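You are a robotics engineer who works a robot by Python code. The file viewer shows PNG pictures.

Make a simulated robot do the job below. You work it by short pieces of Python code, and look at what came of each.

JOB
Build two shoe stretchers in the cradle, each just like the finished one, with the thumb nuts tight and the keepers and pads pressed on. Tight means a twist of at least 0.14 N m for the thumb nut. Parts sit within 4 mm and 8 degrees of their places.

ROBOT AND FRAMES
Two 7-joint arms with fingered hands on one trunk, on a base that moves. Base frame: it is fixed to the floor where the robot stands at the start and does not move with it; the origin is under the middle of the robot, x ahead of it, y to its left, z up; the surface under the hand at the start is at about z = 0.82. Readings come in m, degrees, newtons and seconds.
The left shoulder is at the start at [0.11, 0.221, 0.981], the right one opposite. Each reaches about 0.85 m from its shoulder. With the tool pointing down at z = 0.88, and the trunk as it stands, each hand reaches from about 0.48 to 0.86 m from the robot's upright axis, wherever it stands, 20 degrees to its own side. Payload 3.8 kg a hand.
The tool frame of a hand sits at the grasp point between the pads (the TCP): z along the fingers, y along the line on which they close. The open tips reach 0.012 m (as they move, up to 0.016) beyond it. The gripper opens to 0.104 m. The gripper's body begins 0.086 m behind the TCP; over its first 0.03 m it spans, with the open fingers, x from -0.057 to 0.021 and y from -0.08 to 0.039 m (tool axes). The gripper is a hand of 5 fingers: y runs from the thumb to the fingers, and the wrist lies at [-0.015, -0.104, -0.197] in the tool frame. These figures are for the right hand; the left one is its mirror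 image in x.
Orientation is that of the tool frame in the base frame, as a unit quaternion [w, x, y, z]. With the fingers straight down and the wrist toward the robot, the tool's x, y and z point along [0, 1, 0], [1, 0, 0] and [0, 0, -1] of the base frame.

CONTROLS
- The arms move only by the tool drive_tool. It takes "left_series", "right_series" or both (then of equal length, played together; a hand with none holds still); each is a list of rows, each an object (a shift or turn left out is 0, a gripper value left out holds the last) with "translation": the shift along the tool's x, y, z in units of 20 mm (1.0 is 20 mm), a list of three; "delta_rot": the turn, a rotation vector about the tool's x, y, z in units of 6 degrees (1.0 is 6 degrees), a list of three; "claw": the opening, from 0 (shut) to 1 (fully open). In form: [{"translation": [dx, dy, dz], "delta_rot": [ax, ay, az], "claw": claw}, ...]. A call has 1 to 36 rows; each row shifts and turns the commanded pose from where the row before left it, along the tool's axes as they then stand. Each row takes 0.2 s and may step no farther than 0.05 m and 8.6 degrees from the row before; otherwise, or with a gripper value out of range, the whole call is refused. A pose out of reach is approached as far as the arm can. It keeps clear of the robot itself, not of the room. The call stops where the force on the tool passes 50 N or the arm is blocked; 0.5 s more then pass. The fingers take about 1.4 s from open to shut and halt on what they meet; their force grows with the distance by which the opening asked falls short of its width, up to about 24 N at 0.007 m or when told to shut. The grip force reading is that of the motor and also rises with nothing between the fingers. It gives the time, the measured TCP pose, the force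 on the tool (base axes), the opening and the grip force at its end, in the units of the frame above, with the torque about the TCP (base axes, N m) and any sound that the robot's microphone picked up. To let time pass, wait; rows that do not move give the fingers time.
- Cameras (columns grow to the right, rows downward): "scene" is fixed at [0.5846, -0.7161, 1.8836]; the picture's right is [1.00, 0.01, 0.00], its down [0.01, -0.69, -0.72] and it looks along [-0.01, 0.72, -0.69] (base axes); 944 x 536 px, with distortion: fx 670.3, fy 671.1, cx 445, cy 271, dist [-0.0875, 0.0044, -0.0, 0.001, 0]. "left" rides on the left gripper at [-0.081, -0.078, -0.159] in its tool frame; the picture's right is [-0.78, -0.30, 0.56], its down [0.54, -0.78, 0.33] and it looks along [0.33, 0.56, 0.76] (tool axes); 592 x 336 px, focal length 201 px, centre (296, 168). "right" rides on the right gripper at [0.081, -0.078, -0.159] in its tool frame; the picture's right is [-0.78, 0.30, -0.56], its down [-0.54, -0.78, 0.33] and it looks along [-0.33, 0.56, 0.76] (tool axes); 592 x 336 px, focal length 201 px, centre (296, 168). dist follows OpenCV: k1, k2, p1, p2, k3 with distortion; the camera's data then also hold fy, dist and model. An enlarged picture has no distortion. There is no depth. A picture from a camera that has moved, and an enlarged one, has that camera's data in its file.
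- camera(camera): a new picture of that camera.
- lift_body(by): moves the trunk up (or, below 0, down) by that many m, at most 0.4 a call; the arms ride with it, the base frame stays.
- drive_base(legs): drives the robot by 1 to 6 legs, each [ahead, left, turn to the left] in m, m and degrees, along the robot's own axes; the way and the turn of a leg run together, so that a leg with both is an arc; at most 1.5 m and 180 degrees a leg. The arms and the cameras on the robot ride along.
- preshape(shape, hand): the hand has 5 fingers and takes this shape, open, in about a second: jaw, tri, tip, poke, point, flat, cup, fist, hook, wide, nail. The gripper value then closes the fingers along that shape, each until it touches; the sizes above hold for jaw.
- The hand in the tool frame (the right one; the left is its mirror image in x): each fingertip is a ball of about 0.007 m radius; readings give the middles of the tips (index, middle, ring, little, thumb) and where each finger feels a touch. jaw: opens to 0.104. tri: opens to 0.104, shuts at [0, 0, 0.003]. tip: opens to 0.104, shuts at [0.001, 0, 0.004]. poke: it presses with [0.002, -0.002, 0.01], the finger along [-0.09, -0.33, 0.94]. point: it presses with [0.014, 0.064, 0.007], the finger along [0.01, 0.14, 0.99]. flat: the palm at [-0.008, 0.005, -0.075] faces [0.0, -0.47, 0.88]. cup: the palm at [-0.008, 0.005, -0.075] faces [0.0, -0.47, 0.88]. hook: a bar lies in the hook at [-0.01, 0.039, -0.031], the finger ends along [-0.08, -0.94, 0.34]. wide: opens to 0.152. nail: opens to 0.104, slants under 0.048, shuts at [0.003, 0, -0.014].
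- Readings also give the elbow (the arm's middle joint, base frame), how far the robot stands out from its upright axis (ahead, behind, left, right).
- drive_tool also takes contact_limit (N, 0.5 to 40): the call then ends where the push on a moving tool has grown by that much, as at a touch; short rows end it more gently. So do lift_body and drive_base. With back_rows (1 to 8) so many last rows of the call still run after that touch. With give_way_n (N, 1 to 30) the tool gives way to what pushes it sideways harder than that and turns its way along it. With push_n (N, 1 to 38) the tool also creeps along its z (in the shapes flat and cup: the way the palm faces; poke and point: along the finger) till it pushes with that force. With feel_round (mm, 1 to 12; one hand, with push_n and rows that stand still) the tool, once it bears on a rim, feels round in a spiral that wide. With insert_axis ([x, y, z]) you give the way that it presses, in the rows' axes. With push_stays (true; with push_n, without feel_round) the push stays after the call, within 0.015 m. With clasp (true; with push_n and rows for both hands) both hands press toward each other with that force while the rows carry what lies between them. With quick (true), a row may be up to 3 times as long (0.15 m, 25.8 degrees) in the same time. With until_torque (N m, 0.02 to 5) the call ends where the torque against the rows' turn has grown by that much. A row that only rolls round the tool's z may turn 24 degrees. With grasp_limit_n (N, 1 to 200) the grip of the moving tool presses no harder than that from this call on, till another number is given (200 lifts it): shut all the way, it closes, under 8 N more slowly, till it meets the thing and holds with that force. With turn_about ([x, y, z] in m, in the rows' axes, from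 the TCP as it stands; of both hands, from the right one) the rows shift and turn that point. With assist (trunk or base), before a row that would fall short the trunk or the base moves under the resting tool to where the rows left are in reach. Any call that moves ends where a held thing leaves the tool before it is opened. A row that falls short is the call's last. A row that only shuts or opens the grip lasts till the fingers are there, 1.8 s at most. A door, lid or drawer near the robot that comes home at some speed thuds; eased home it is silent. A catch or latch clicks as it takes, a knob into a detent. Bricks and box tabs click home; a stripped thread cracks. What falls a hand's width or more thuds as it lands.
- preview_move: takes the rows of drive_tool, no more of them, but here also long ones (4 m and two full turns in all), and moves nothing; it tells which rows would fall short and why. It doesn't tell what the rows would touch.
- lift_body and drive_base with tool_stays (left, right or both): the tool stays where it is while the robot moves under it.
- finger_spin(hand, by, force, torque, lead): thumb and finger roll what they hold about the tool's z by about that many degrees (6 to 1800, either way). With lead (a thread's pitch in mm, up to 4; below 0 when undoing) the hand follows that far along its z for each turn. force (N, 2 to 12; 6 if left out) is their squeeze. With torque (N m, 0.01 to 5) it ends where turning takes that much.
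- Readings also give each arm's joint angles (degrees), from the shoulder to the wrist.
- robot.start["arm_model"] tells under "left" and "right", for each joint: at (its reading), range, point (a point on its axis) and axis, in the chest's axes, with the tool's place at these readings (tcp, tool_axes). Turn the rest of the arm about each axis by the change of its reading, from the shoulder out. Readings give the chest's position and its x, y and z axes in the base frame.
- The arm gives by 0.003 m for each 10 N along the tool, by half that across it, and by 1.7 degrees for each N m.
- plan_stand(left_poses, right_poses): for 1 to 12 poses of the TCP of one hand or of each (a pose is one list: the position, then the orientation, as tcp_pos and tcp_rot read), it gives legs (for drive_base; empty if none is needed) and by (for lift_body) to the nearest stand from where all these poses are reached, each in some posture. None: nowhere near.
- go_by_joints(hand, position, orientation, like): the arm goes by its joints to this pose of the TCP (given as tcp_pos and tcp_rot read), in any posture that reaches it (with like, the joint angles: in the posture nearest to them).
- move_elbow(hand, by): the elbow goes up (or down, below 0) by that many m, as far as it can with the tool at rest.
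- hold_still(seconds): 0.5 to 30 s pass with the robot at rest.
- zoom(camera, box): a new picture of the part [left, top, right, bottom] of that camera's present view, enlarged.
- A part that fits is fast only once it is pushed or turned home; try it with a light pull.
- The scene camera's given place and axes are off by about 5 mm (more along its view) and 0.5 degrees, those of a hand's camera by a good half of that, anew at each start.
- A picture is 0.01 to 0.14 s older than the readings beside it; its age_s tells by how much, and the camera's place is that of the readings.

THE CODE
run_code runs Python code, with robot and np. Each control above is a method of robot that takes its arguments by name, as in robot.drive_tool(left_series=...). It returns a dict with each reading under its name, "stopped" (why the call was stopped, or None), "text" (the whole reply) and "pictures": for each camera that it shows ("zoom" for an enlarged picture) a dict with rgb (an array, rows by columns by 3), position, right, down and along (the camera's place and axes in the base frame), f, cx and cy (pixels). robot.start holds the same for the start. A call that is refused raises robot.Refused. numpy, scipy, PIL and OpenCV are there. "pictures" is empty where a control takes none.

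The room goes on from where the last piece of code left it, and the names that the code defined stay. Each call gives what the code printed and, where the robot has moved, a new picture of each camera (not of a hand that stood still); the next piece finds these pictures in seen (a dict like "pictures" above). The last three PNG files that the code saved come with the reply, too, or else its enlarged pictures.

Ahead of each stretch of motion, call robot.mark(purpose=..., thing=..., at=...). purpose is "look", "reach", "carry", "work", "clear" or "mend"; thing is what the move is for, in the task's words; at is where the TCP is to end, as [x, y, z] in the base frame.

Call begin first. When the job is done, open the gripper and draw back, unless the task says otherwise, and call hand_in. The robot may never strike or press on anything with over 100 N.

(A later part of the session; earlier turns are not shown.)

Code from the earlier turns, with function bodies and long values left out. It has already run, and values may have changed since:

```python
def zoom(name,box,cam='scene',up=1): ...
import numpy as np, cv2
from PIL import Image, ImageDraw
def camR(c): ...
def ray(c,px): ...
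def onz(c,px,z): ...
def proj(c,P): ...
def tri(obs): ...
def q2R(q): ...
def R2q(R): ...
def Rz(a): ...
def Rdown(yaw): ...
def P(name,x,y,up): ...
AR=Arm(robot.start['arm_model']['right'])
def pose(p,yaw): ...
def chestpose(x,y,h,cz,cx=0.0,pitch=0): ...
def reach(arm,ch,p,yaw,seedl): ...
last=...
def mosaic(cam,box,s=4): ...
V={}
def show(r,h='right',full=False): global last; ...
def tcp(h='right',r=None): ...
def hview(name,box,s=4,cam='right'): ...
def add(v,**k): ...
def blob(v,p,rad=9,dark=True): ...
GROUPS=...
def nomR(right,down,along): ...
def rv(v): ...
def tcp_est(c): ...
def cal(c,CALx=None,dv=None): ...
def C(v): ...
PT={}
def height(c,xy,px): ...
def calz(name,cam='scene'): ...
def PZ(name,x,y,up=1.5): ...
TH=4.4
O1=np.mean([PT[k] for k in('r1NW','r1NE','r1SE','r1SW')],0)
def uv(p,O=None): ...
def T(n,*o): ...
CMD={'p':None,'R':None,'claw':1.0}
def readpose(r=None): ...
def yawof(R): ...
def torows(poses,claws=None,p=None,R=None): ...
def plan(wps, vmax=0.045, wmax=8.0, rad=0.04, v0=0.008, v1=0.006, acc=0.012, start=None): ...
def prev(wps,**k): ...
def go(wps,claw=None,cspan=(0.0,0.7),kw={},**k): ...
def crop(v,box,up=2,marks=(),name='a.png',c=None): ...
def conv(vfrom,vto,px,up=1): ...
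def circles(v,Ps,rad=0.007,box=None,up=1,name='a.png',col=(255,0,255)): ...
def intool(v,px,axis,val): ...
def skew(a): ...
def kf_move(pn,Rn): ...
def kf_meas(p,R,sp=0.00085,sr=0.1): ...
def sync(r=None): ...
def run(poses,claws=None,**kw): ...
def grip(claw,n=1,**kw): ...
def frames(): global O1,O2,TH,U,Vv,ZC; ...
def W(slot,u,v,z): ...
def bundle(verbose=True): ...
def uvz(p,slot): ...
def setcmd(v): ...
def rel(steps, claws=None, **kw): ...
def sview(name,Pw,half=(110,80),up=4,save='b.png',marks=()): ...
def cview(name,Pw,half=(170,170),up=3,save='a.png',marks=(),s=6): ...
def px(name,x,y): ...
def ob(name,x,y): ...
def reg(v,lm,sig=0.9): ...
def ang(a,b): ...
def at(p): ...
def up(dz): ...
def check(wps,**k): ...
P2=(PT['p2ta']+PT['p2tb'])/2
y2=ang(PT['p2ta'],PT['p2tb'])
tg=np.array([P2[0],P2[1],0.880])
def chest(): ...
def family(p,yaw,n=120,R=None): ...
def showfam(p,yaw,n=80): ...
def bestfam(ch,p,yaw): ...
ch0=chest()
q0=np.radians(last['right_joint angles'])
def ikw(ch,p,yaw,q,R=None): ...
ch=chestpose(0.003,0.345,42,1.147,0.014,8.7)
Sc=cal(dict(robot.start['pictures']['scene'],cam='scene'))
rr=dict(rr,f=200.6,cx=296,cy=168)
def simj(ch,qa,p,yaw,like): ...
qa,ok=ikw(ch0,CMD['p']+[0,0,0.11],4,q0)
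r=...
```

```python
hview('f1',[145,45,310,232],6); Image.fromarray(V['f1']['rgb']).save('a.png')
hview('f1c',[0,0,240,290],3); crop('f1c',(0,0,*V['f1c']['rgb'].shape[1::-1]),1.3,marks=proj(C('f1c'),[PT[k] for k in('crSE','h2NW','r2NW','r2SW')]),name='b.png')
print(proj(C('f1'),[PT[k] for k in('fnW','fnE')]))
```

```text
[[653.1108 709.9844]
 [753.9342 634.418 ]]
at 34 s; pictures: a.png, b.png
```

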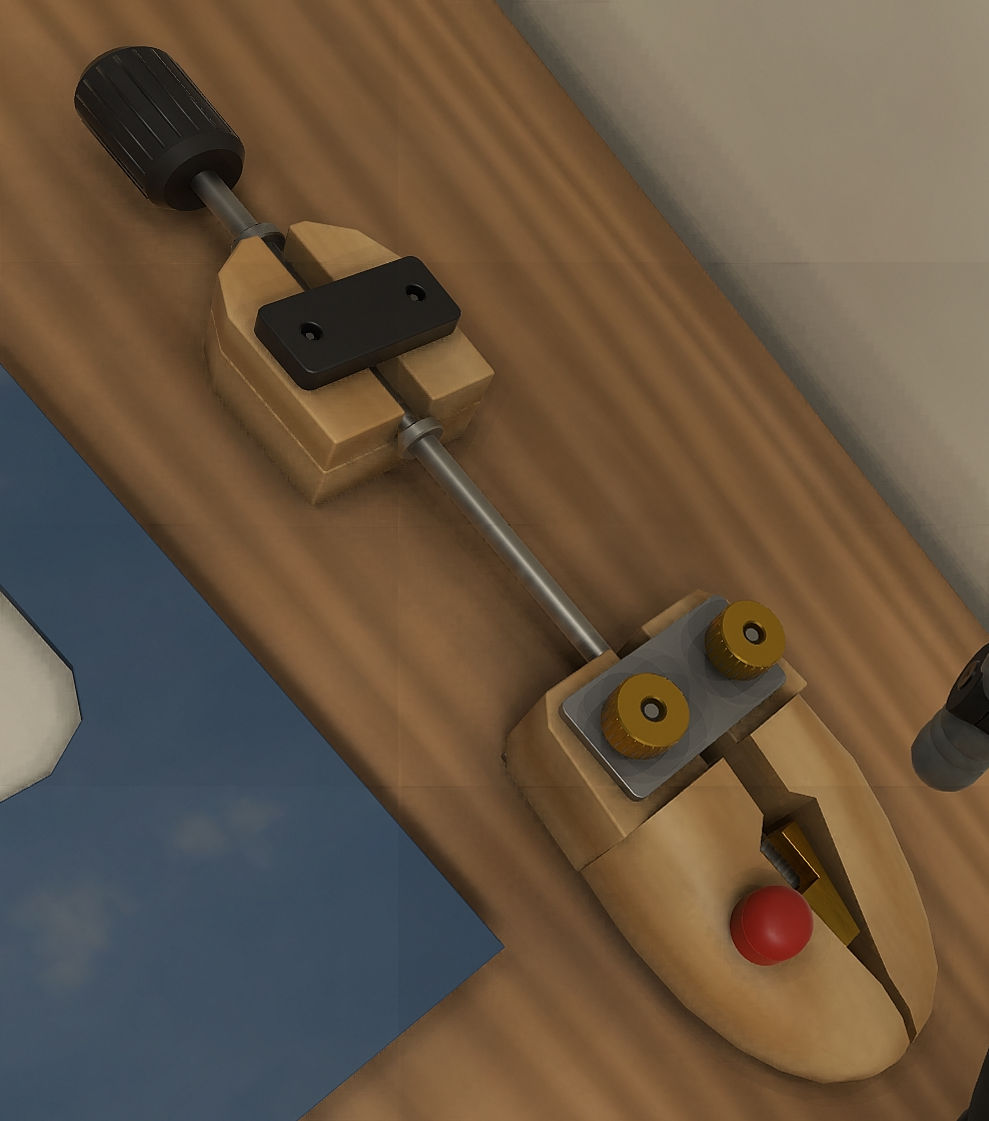

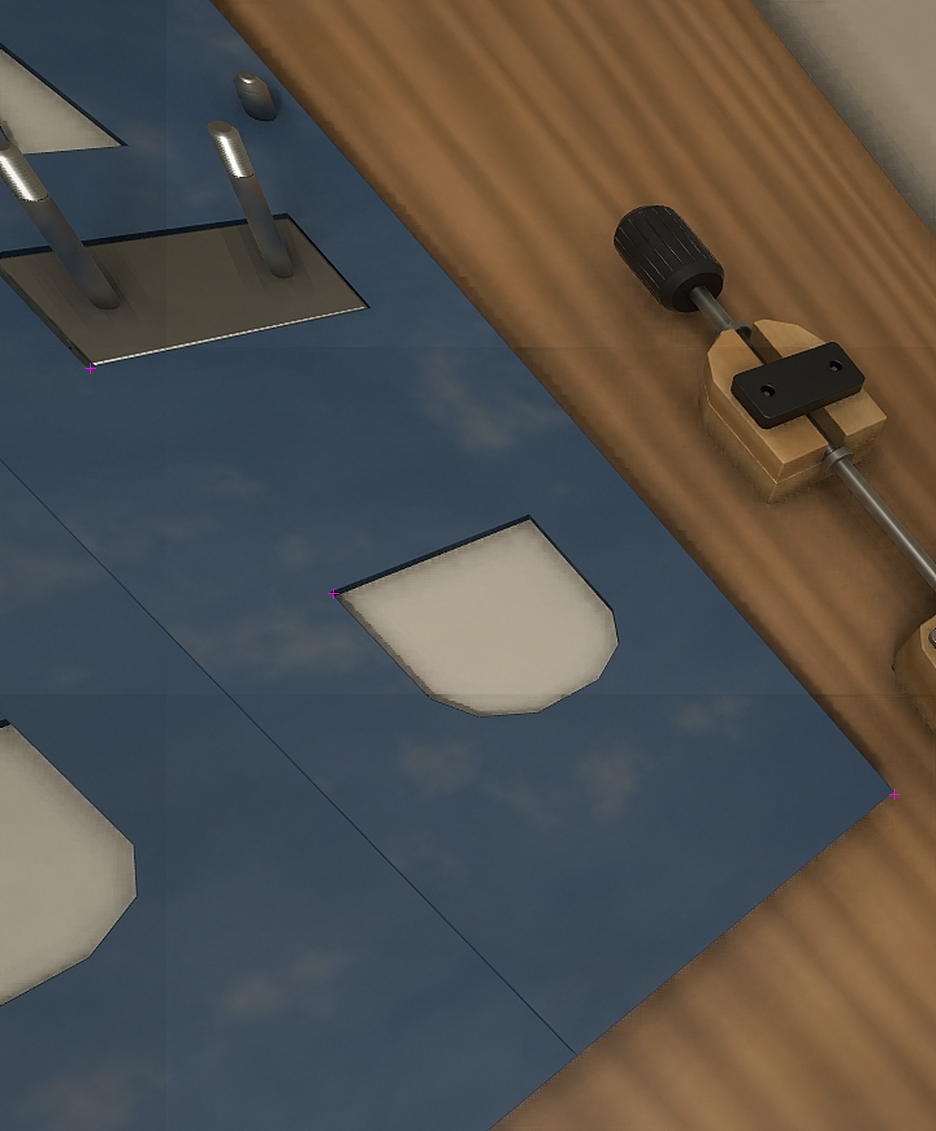

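```python
setcmd('f1')
tg=np.array([P2[0],P2[1],0.880])
r=go([(tg+[0,0,0.1],y2),(tg,y2)],rad=0.08)
cview('c1',tg+[0,0,-0.02],half=(240,260),up=1.6,marks=[PT['p2ta'],PT['p2tb'],PT['p2W'],PT['p2S']]); print(r['right_fingertips'])
p,R=C('c1')['T']; print(R.T@(PT['p2ta']-p),R.T@(PT['p2tb']-p))
```

```text
t 38.4 stop None | p [0.6543, -0.1021, 0.8788] yaw 26.0 tilt 0.1 F [0.2, 0.1, 0.8] M [-0.02, 0.01, 0.01] w 0.0637 g 0.1 q [123.3, 126.6, -103.9, 69.7, 98.8, -63.4, -44.8] elb [0.2559, -0.0589, 1.08]
    right joints allow a turn about the tool's z of: [180.0, -40.0]
    read-cmd mm [ 0.6  0.9 -1.2] deg [0.06 0.1  0.05]
[[0.0005, 0.0396, 0.004], [-0.0093, -0.0046, -0.0464], [-0.0251, -0.0077, -0.0554], [-0.0359, -0.0084, -0.0615], [0.0005, -0.0393, 0.0029]]
[-0.001  -0.0214 -0.0094] [-0.0009  0.0203 -0.0094]
at 38 s; pictures: scene, right, a.png
```

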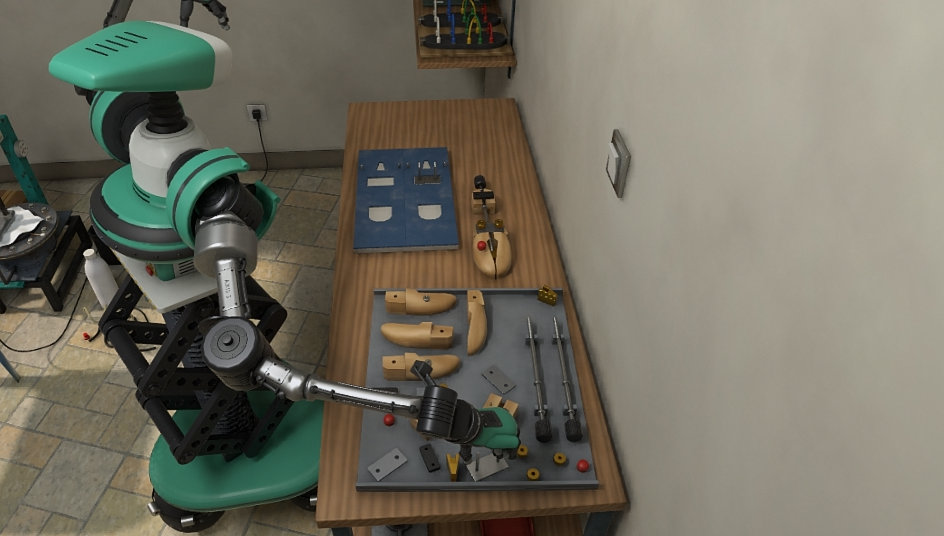

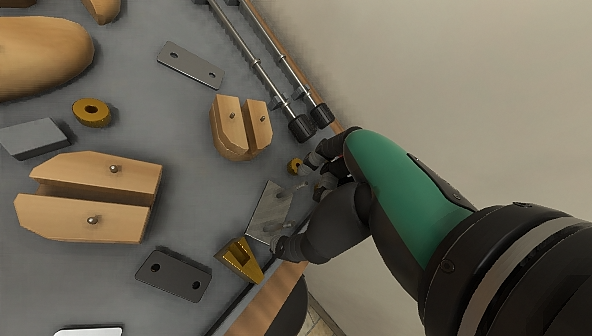

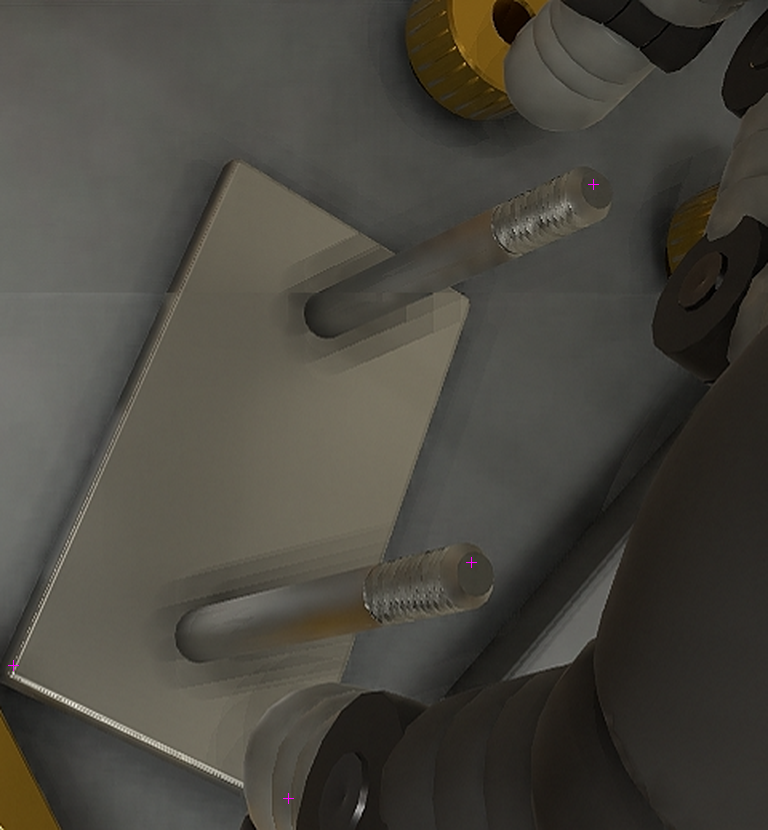

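```python
print(intool('c1',px('c1',476,572),2,-0.0094),intool('c1',px('c1',597,188),2,-0.0094))
hview('c1t',[5,25,345,320],4); Image.fromarray(V['c1t']['rgb']).save('a.png')
```

```text
[-0.0017 -0.022  -0.0094] [-0.0015  0.02   -0.0094]
at 38 s; pictures: a.png
```

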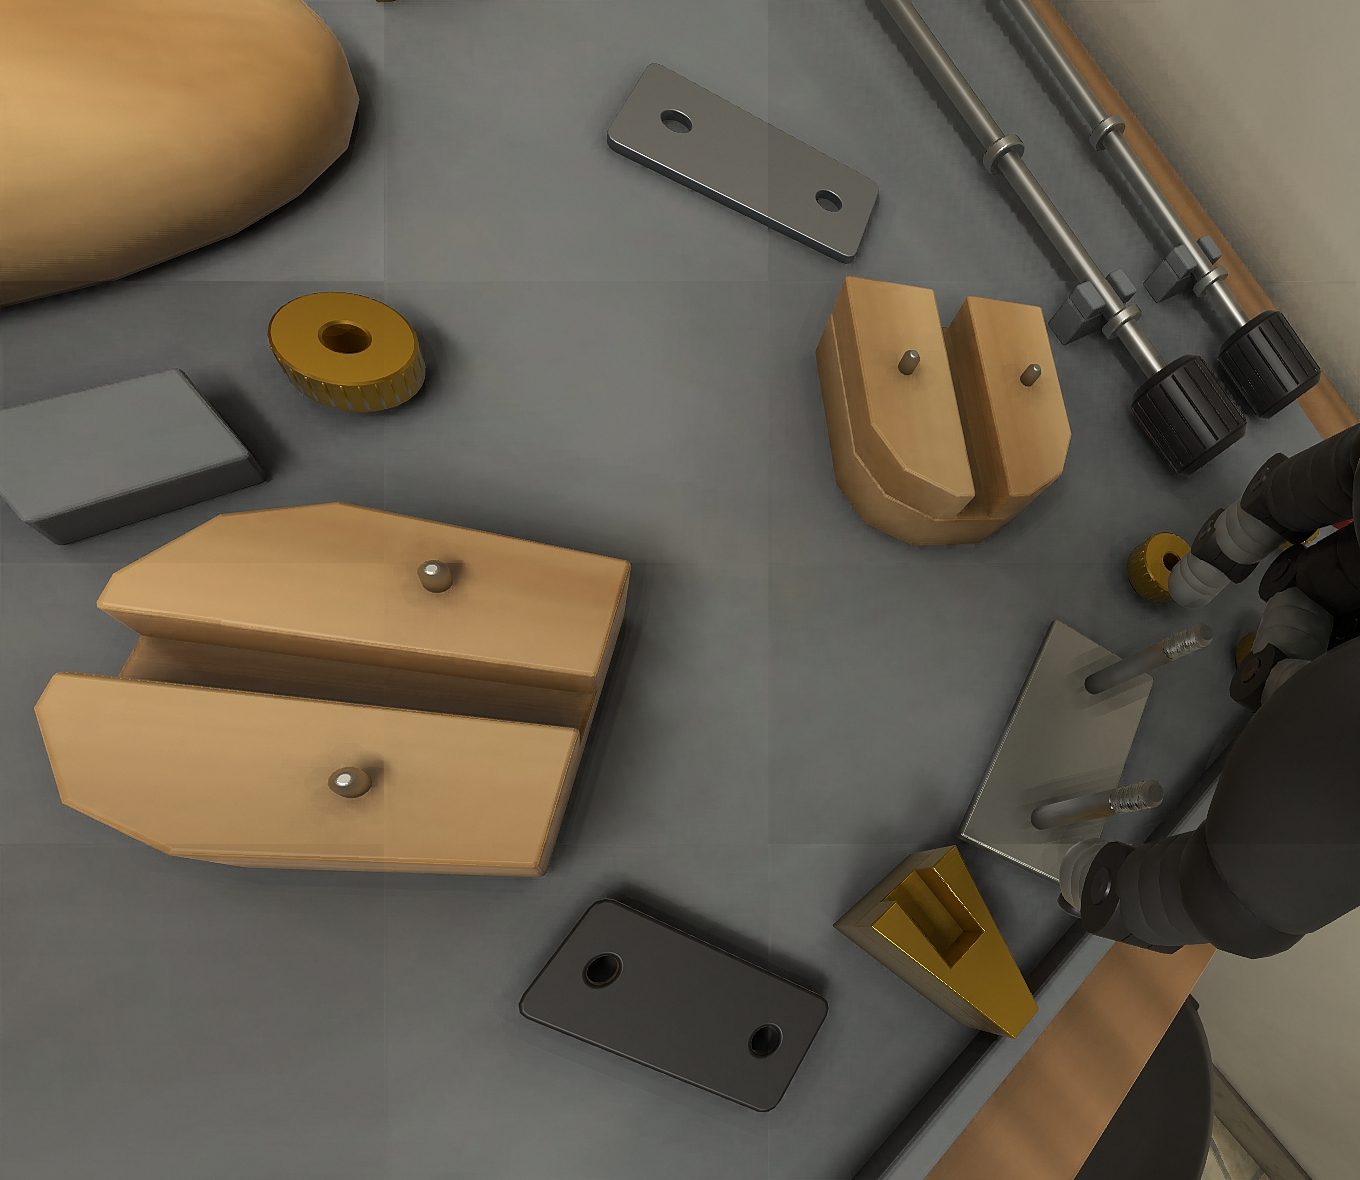

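```python
add('c1t',s1a=(676,121),s1b=(829,200),n1=(344,336),h1pa=(431,571),h1pb=(344,780),h2pa=(914,354),h2pb=(1037,367),h1ca=(630,561),h1cb=(539,869),h2cb=(1042,306),h2ca=(847,277),k2a=(602,970),k2b=(765,1040),p2W=(961,835),p2ta=conv('c1','c1t',px('c1',476,572)),p2tb=conv('c1','c1t',px('c1',597,188)),W2a=(953,846),W2b=(872,925),W2t1=(1037,1008),W2t2=(1017,1037),sp1c1=(1003,153),sp1c2=(1122,320),sp2c1=(1107,133),sp2c2=(1211,281))
add('s1',h2ca=(851,700),W2a=(659,1063),W2b=(583,1063),W2t1=(636,1182),W2t2=(613,1182),sp1c1=(1122,641),sp1c2=(1145,818),sp2c1=(1291,640),sp2c2=(1321,818))
GROUPS[8]=['h1ca','h1cb','h2ca','h2cb']; GROUPS[12]+=['W2a','W2b','W2t1','W2t2']; GROUPS.append(['sp1c1','sp1c2','sp2c1','sp2c2'])
add('f1',fnW=(652,708),fnE=(753,633),fkW=(311,331),fkE=(415,293),crSE=(504,947),h2NW=conv('f1c','f1',(333,594),1.3),r2SW=conv('f1c','f1',(90,368),1.3),r2NE=conv('f1c','f1',(288,213),1.3),h2NE=conv('f1c','f1',(529,515),1.3))
add('s2',h2NE=(576,414)); GROUPS[11].append('h2NE')
bundle(); frames()
for k in('W2a','W2b','W2t1','W2t2','W1a','W1b','W1t1','W1t2','h1ca','h1cb','h2ca','h2cb','h1pa','h1pb','h2pa','h2pb','sp1c1','sp1c2','sp2c1','sp2c2','p2ta','p2tb','p2W'): print(k,PT[k],end='; ')
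print(); setcmd('c1t'); a,b=[CMD['R'].T@(PT[k]-CMD['p']) for k in('p2ta','p2tb')]; print(a,b)
d=CMD['R']@np.array([(a[0]+b[0])/2-0.0002,(a[1]+b[1])/2+0.0005,0])
r=run([(CMD['p']+d,CMD['R']),(CMD['p']+d,CMD['R'])],[0.58,0.55]); r=grip(0.3,n=2,grasp_limit_n=12)
cview('c2',tg+[0,0,-0.02],half=(240,260),up=1.4)
```

```text
scene [-1.9  0.5 -9.9] [0.41 0.23 0.01] sd [1.3 1.4 1.6] [0.04 0.05 0.05]
right [-0.4 -2.4  0.4] [-0.27  0.01  0.23] sd [0.5 0.5 0.9] [0.07 0.07 0.06]
a1 rms 1.06 [] [0.1 0.2 0.6] [ 0.01 -0.08 -0.01]
a2 rms 0.38 [] [-0.1 -0.1 -0.1] [ 0.02  0.02 -0.03]
b1c rms 0.58 [] [ 0.2  0.1 -0.4] [-0.02 -0.04 -0.02]
c1t rms 0.75 [] [ 0.3  0.3 -0.1] [ 0.03 -0.06 -0.  ]
f1 rms 0.55 [] [-0.2 -0.3  0.1] [-0.03  0.03 -0.05]
l0 rms 1.94 [('k1a', 3.4), ('crSW', 3.9), ('crNW', 3.1)] [-0.1 -0.1  0.1] [ 0.02  0.02 -0.01]
r0 rms 0.85 [] [-0.5  0.2 -0.2] [-0.04  0.06  0.03]
r1 rms 0.79 [] [ 0.5 -0.1 -0.2] [-0.    0.02 -0.02]
r2 rms 0.89 [] [-0.1 -0.1  0.3] [0.01 0.01 0.06]
s1 rms 0.82 []
s2 rms 0.68 []
TH [4.29 4.28 4.13 4.36] [0.3979 0.7336 0.8392] [0.5228 0.7429 0.8392]
W2a [ 0.6034 -0.0974  0.8595]; W2b [ 0.5814 -0.0982  0.8597]; W2t1 [ 0.5971 -0.136   0.8595]; W2t2 [ 0.5904 -0.1366  0.8597]; W1a [0.7937 0.3261 0.8595]; W1b [0.7788 0.3099 0.8596]; W1t1 [0.8176 0.2951 0.8597]; W1t2 [0.8129 0.2901 0.8596]; h1ca [ 0.5849 -0.0133  0.8635]; h1cb [ 0.5465 -0.0532  0.8636]; h2ca [0.6644 0.0303 0.8634]; h2cb [0.7136 0.0058 0.8637]; h1pa [ 0.5589 -0.0031  0.8703]; h1pb [ 0.5354 -0.0273  0.8703]; h2pa [0.6622 0.0031 0.8703]; h2pb [ 0.6925 -0.0121  0.8704]; sp1c1 [0.7554 0.0664 0.8475]; sp1c2 [ 0.7566 -0.0019  0.8475]; sp2c1 [0.8104 0.0672 0.8475]; sp2c2 [ 0.8116 -0.0013  0.8475]; p2ta [ 0.6349 -0.1126  0.8887]; p2tb [ 0.6725 -0.0942  0.8886]; p2W [ 0.6157 -0.1019  0.8312]; 
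[-0.0016 -0.022  -0.0095] [-0.0014  0.0199 -0.0094]
t 39.3 stop None | p [0.6545, -0.1029, 0.8794] yaw 26.0 tilt 0.0 F [0.0, 0.3, 0.5] M [-0.01, -0.01, 0.01] w 0.0569 g 0.0 q [123.4, 126.5, -103.9, 69.3, 98.9, -63.4, -45.2] elb [0.2559, -0.0589, 1.08]
    right joints allow a turn about the tool's z of: [180.0, -40.0]
    read-cmd mm [0.2 0.4 0.2] deg [-0.05 -0.03  0.1 ]
t 40.6 stop None | p [0.6545, -0.103, 0.8794] yaw 26.0 tilt 0.0 F [-0.7, -0.1, 0.6] M [0.02, 0.01, -0.01] w 0.0423 g 11.3 q [123.4, 126.5, -103.9, 69.4, 98.9, -63.4, -45.2] elb [0.2559, -0.0589, 1.08]
    left_mean force: [-0.02, -0.16, -0.15]
    right_mean force: [-0.27, -0.21, 0.26]
    right_touch: [[0.0013, 0.0245, 0.0041], -, -, -, [-0.0002, -0.0239, 0.0034]]
    right joints allow a turn about the tool's z of: [180.0, -40.0]
    tips [-0.0006, 0.028, 0.0043] [-0.0002, -0.029, 0.0027]
at 41 s; pictures: scene, right, a.png
```

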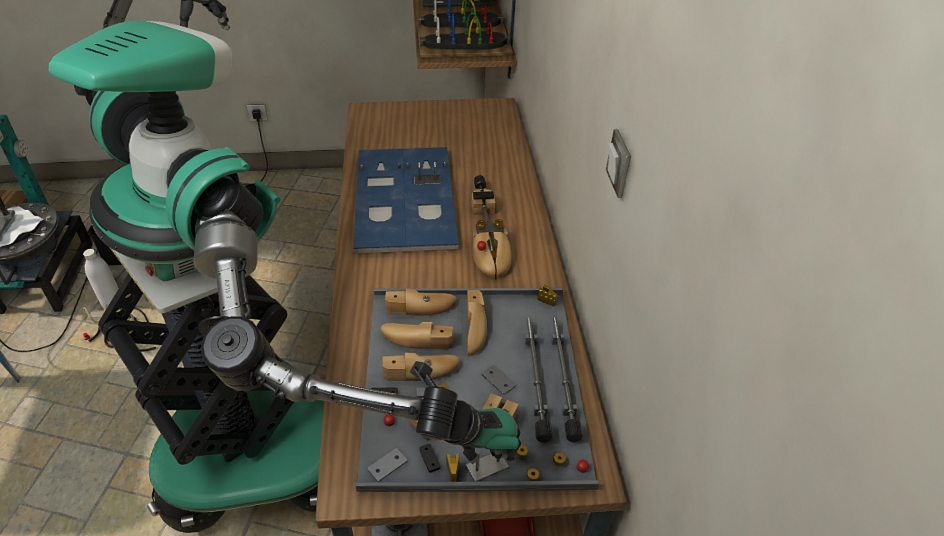

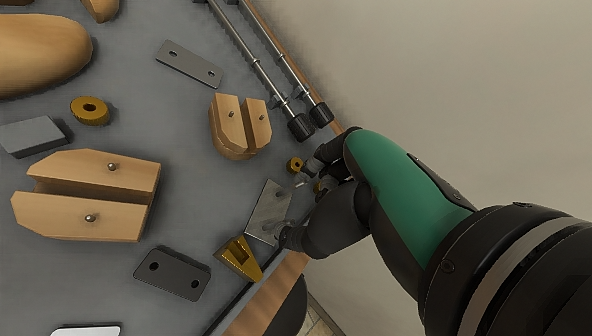

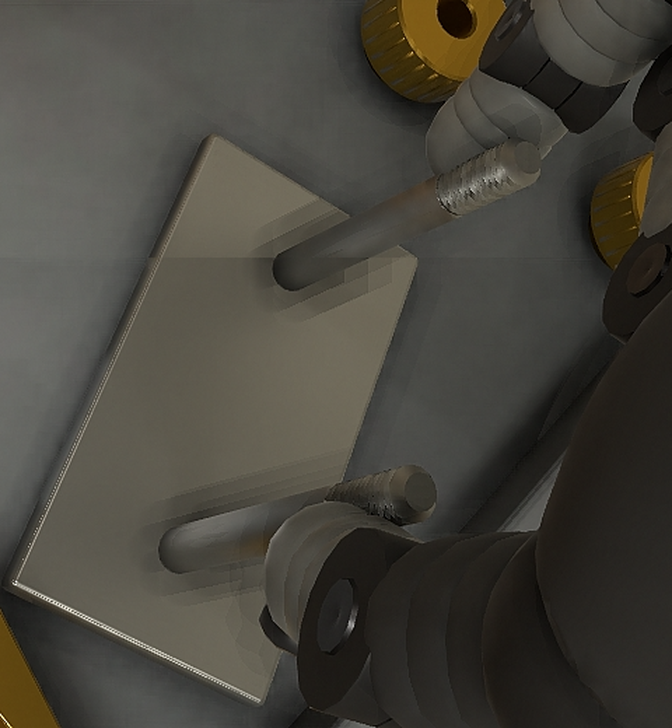

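```python
def FS(): return check
tg=W(1,0,0,0.8945)
wp=[up(0.09),([0.62,0.32,0.975],12),(tg+[0,0,0.07],TH),(tg,TH)]
if check(wp,rad=0.07):
    robot.mark(purpose='carry',thing='stud plate',at=at(W(1,0,0,0.886)))
    r=go(wp,rad=0.07)
    cview('d1',W(1,0,0,0.845),half=(200,240),up=2); sview('d1s',W(1,0,0,0.85),half=(130,90),up=3.5)
```

```text
t 46.8 stop None | p [0.4, 0.7319, 0.894] yaw 4.5 tilt 0.1 F [-0.3, 0.1, -1.0] M [0.0, -0.02, 0.01] w 0.0409 g 12.1 q [97.3, 8.3, -98.4, 82.1, 56.2, -95.6, 112.3] elb [0.4109, 0.4037, 1.1402]
    right_touch: [[0.0006, 0.0237, 0.0041], -, -, -, [0.0002, -0.0238, 0.0026]]
    right joints allow a turn about the tool's z of: [60.0, -170.0]
    read-cmd mm [ 2.1 -1.7 -0.5] deg [0.08 0.08 0.19]
at 47 s; pictures: scene, right, a.png, b.png
```

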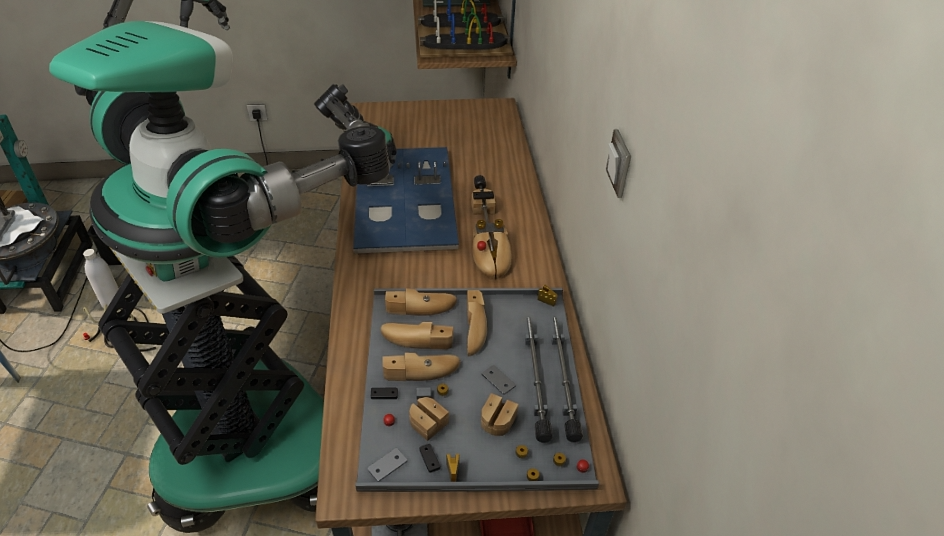

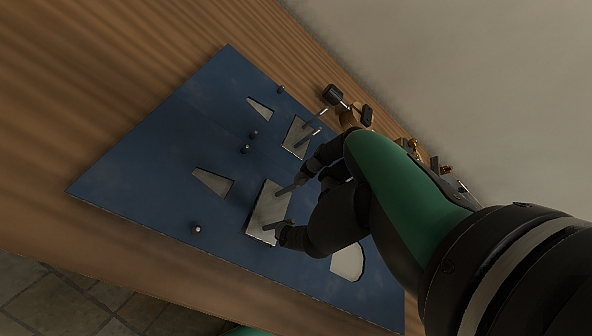

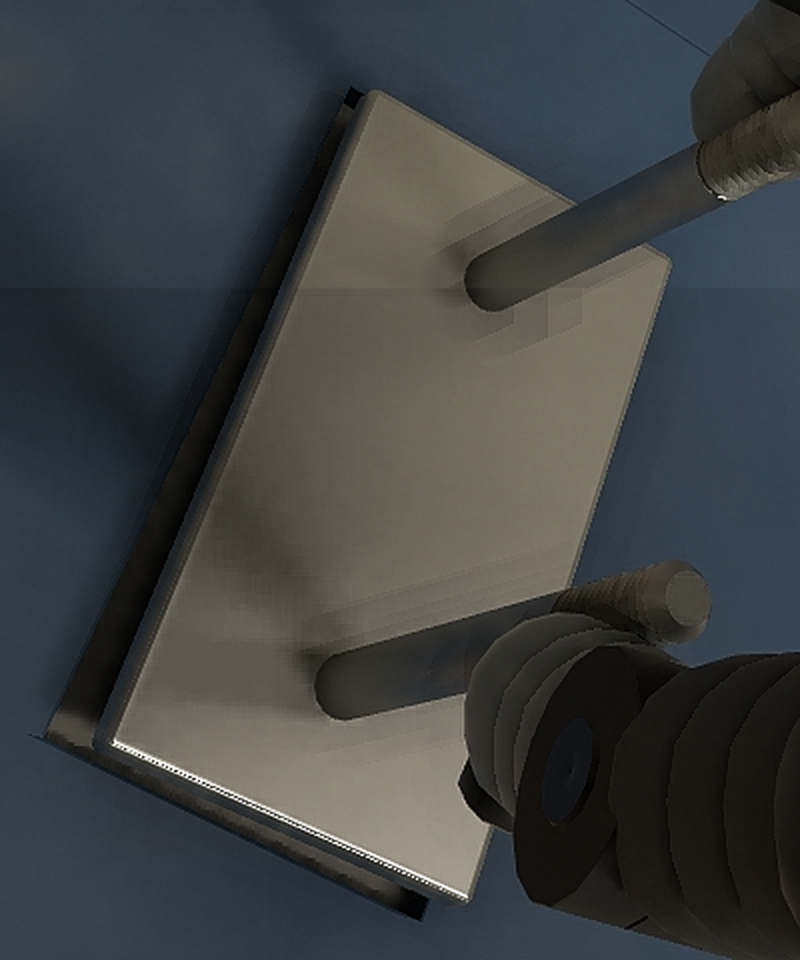

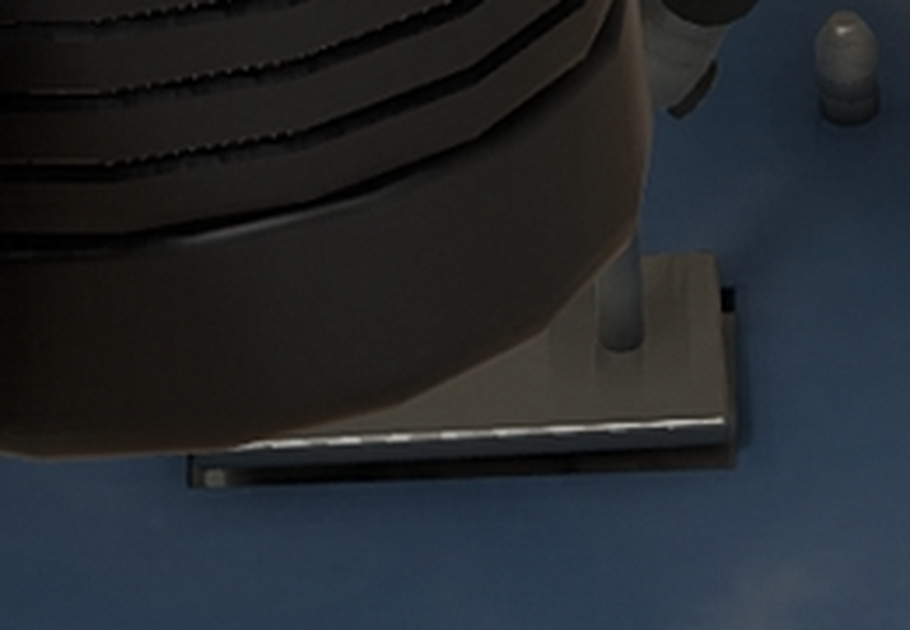

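```python
reg('d1',[('r1NW',px('d1',46,738)),('r1SW',px('d1',421,921)),('r1NE',px('d1',351,86))])
for k,a,b in[('NE',(371,88),(716,252)),('SE',(673,258),(725,419))]:
    p,e=tri([ob('d1',*a),ob('d1s',*b)]); print(k,uvz(p,1),e); zz=p[2]
for z in(ZC+0.0065,ZC+0.0075):
    Q=[uvz(onz(*ob('d1',*a),z),1) for a in[(107,741),(371,88),(673,258),(470,900)]]; print(Q,np.mean(Q,0))
for k in('r1NW','r1NE','r1SE','r1SW'): print(k,uvz(PT[k],1))
print(uvz(C('d1')['T'][0],1))
```

```text
reg d1 [-1.   0.1 -0.9] [ 0.02 -0.02  0.03] res [ 0.2  2.2 -1.2 -1.9  0.8 -0.2]
NE [32.8 19.7  5.8] [0.1, 0.1]
SE [ 33.9 -17.8   6.6] [0.2, 0.2]
[array([-34.3,  16.6,   6.5]), array([32.3, 19.9,  6.5]), array([ 34.2, -17.8,   6.5]), array([-32.7, -20.7,   6.5])] [-0.125 -0.5    6.5  ]
[array([-34.5,  16.9,   7.5]), array([31.7, 20.1,  7.5]), array([ 33.6, -17.3,   7.5]), array([-33. , -20.2,   7.5])] [-0.55  -0.125  7.5  ]
r1NW [-35.1  19.5   0. ]
r1NE [35.  19.8 -0. ]
r1SE [ 34.8 -19.9   0. ]
r1SW [-34.6 -19.5  -0. ]
[ 0.1 -0.7 54.4]
at 47 s; pictures: none, as the robot has not moved
```

```python
setcmd('d1')
r=rel([(0.1,0.3,-0.3,-1.5),(0.1,0.55,-0.8,-2.6),(0.1,0.55,-2,-2.6),(0.1,0.55,-3.5,-2.6),(0.1,0.55,-5,-2.6),(0.1,0.55,-6,-2.6)])
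cview('d2',W(1,0,0,0.84),half=(200,240),up=1.3)
```

```text
t 48.3 stop None | p [0.3982, 0.7332, 0.8902] yaw 1.8 tilt 0.2 F [0.0, -0.6, 1.8] M [-0.02, 0.1, -0.02] w 0.0409 g 12.0 q [96.5, 7.2, -98.1, 80.3, 56.3, -96.7, 114.2] elb [0.4074, 0.408, 1.133]
    right_touch: [[0.0004, 0.0237, 0.0038], -, -, -, [0.0006, -0.0228, 0.0047]]
    right joints allow a turn about the tool's z of: [60.0, -170.0]
    read-cmd mm [ 0.  -0.3  2.6] deg [ 0.06  0.02 -0.11]
at 48 s; pictures: scene, right, a.png
```

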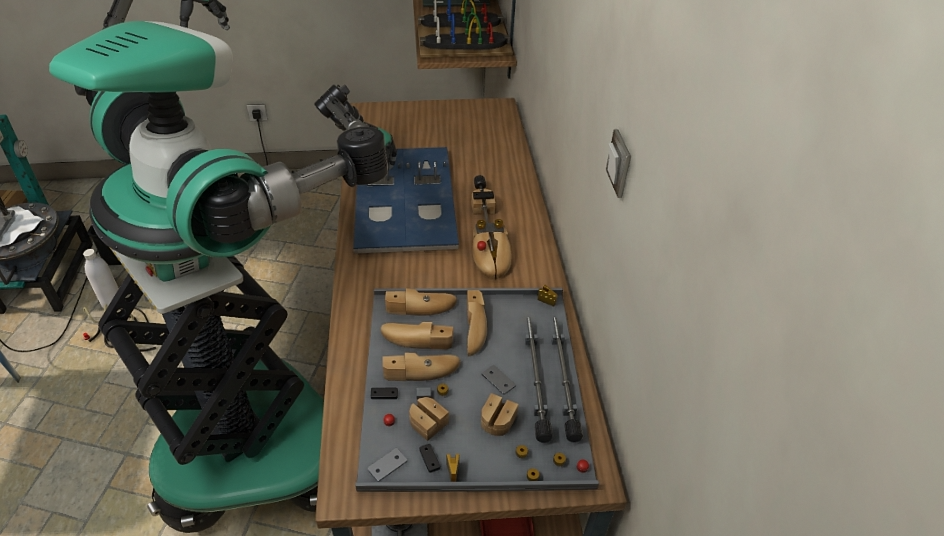

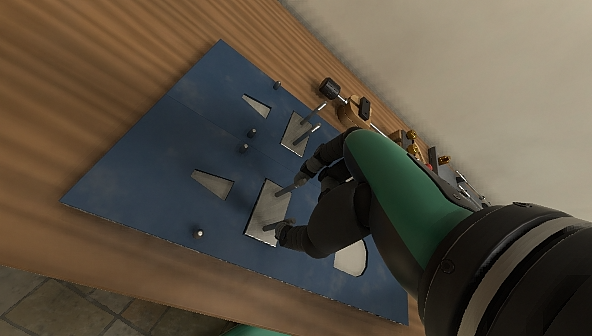

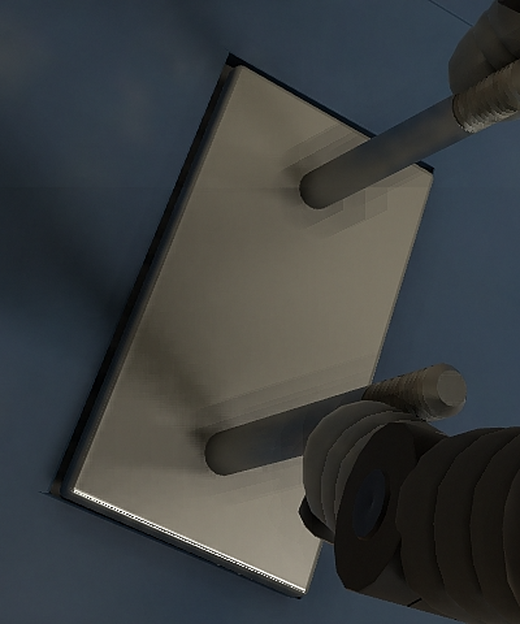

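```python
cview('d2',W(1,0,0,0.84),half=(200,240),up=2.2); sview('d2s',W(1,0,0,0.85),half=(130,90),up=4)
```

```text
at 48 s; pictures: a.png, b.png
```

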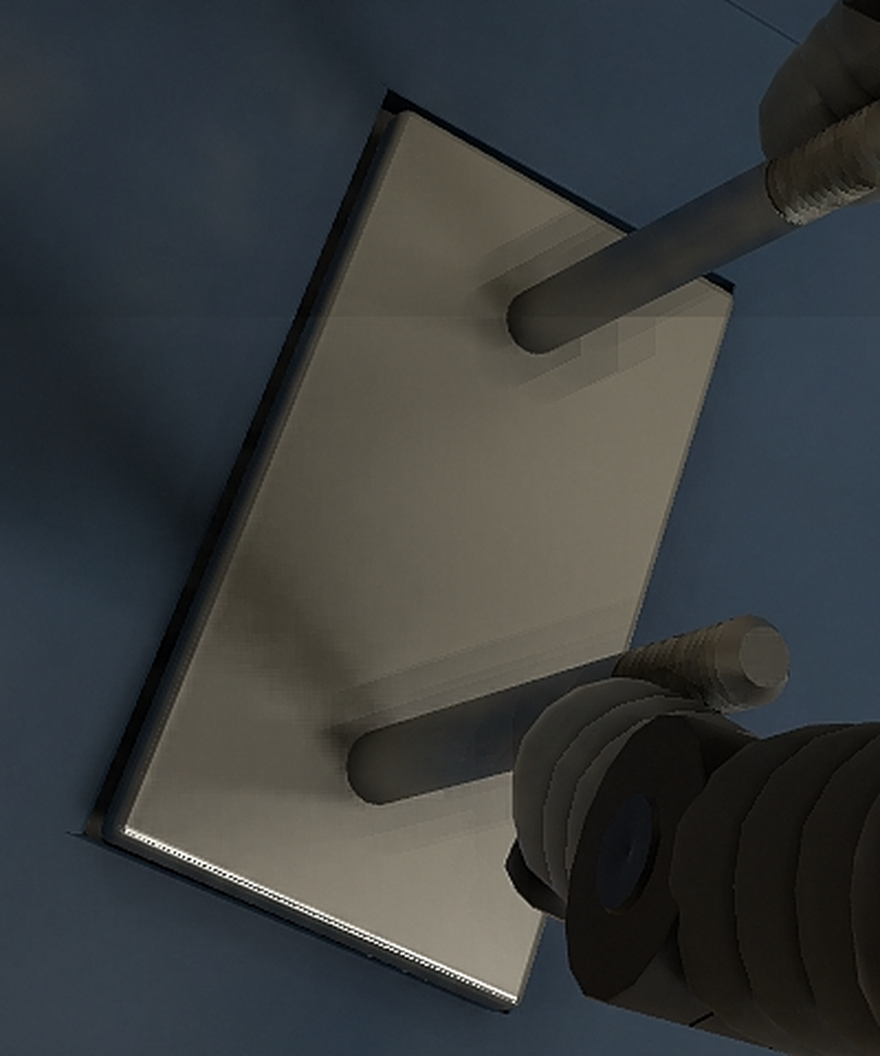

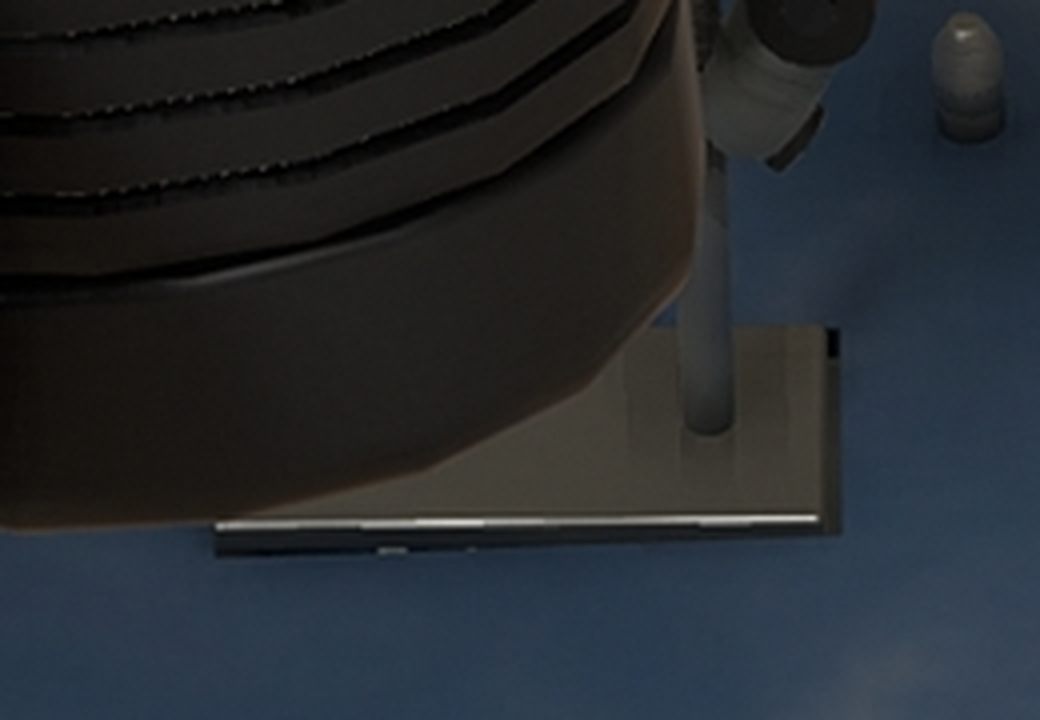

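```python
CMD['p']=CMD['p']+[0,0,-0.001]
r=rel([(0.7,0.2,1.8),(1.5,0.3,2.0),(1.5,0.3,0.8),(1.4,0.3,-0.3),(1.4,0.3,-0.8)])
cview('d3',W(1,0,0,0.84),half=(200,240),up=1.3)
```

```text
t 49.4 stop None | p [0.4001, 0.7348, 0.89] yaw 1.8 tilt 0.2 F [-1.1, -0.6, -1.8] M [-0.02, 0.0, 0.05] w 0.0409 g 12.1 q [96.4, 7.1, -98.2, 80.1, 56.1, -96.6, 114.0] elb [0.4074, 0.408, 1.133]
    right_touch: [[0.0006, 0.0248, 0.0045], -, -, -, [-0.0003, -0.0238, 0.0036]]
    right joints allow a turn about the tool's z of: [60.0, -170.0]
    read-cmd mm [0.6 1.  3.7] deg [ 0.04  0.02 -0.08]
at 49 s; pictures: scene, a.png
```

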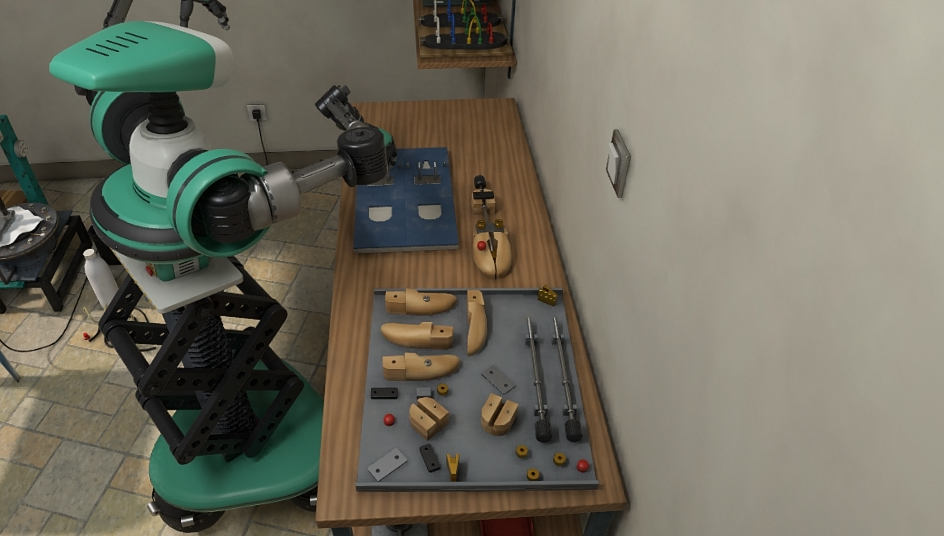

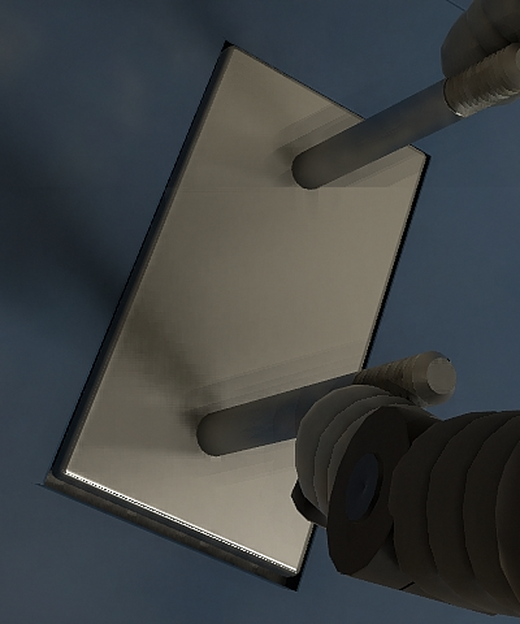

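```python
def release(claw,thing,n=2):
    robot.mark(purpose='clear',thing=thing,at=at(CMD['p']+[0,0,0.05]))
    r=robot.drive_tool(right_series=[{'claw':float(claw)}]); CMD['claw']=claw; show(r); return r
def wedge(n):
    rear=(PT[n+'a']+PT[n+'b'])/2; tip=(PT[n+'t1']+PT[n+'t2'])/2; return rear,tip,ang(rear,tip)
sync(); r=release(0.56,'stud plate')
rear,tip,yw=wedge('W1'); mid=(rear+tip)/2+0.001*(tip-rear)/np.linalg.norm(tip-rear); tg=np.array([mid[0],mid[1],0.868]); print(tg,yw)
wp=[up(0.075),(tg+[-0.01,0.01,0.085],yw),(tg,yw)]
if check(wp,rad=0.05):
    robot.mark(purpose='reach',thing='wedge',at=at(tg+[0,0,-0.012]))
    r=go(wp,rad=0.05,claw=0.52)
    cview('e1',mid,half=(200,240),up=1.8,marks=[PT['W1'+k] for k in('a','b','t1','t2')]); print(r['right_fingertips'])
    sview('e1s',(O1+O2)/2,half=(300,120),up=2)
```

```text
t 50.9 stop None | p [0.4001, 0.7351, 0.8896] yaw 1.8 tilt 0.2 F [0.3, -0.6, 0.7] M [0.01, 0.02, -0.01] w 0.0591 g 0.1 q [96.3, 7.1, -98.2, 80.0, 56.1, -96.6, 114.0] elb [0.4128, 0.4123, 1.1335]
    left_mean force: [0.05, -0.12, -0.12]
    right_mean force: [-0.13, -0.3, -0.39]
    right joints allow a turn about the tool's z of: [60.0, -170.0]
[0.8015 0.3047 0.868 ] -41.24681496144434
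t 55.5 stop None | p [0.8009, 0.3023, 0.8699] yaw -41.3 tilt 0.4 F [0.3, -1.0, -0.4] M [-0.02, -0.01, -0.04] w 0.0547 g 0.0 q [96.0, 61.3, -101.8, 66.1, 56.5, -78.5, 95.9] elb [0.4707, 0.1482, 1.1379]
    right joints allow a turn about the tool's z of: [40.0, -120.0]
    read-cmd mm [-0.6 -2.4  1.9] deg [-0.36 -0.04 -0.08]
[[0.0001, 0.0336, 0.0043], [-0.0095, -0.0044, -0.0472], [-0.0246, -0.0069, -0.0549], [-0.0366, -0.0087, -0.0618], [0.0006, -0.0351, 0.0028]]
at 55 s; pictures: scene, right, a.png, b.png
```

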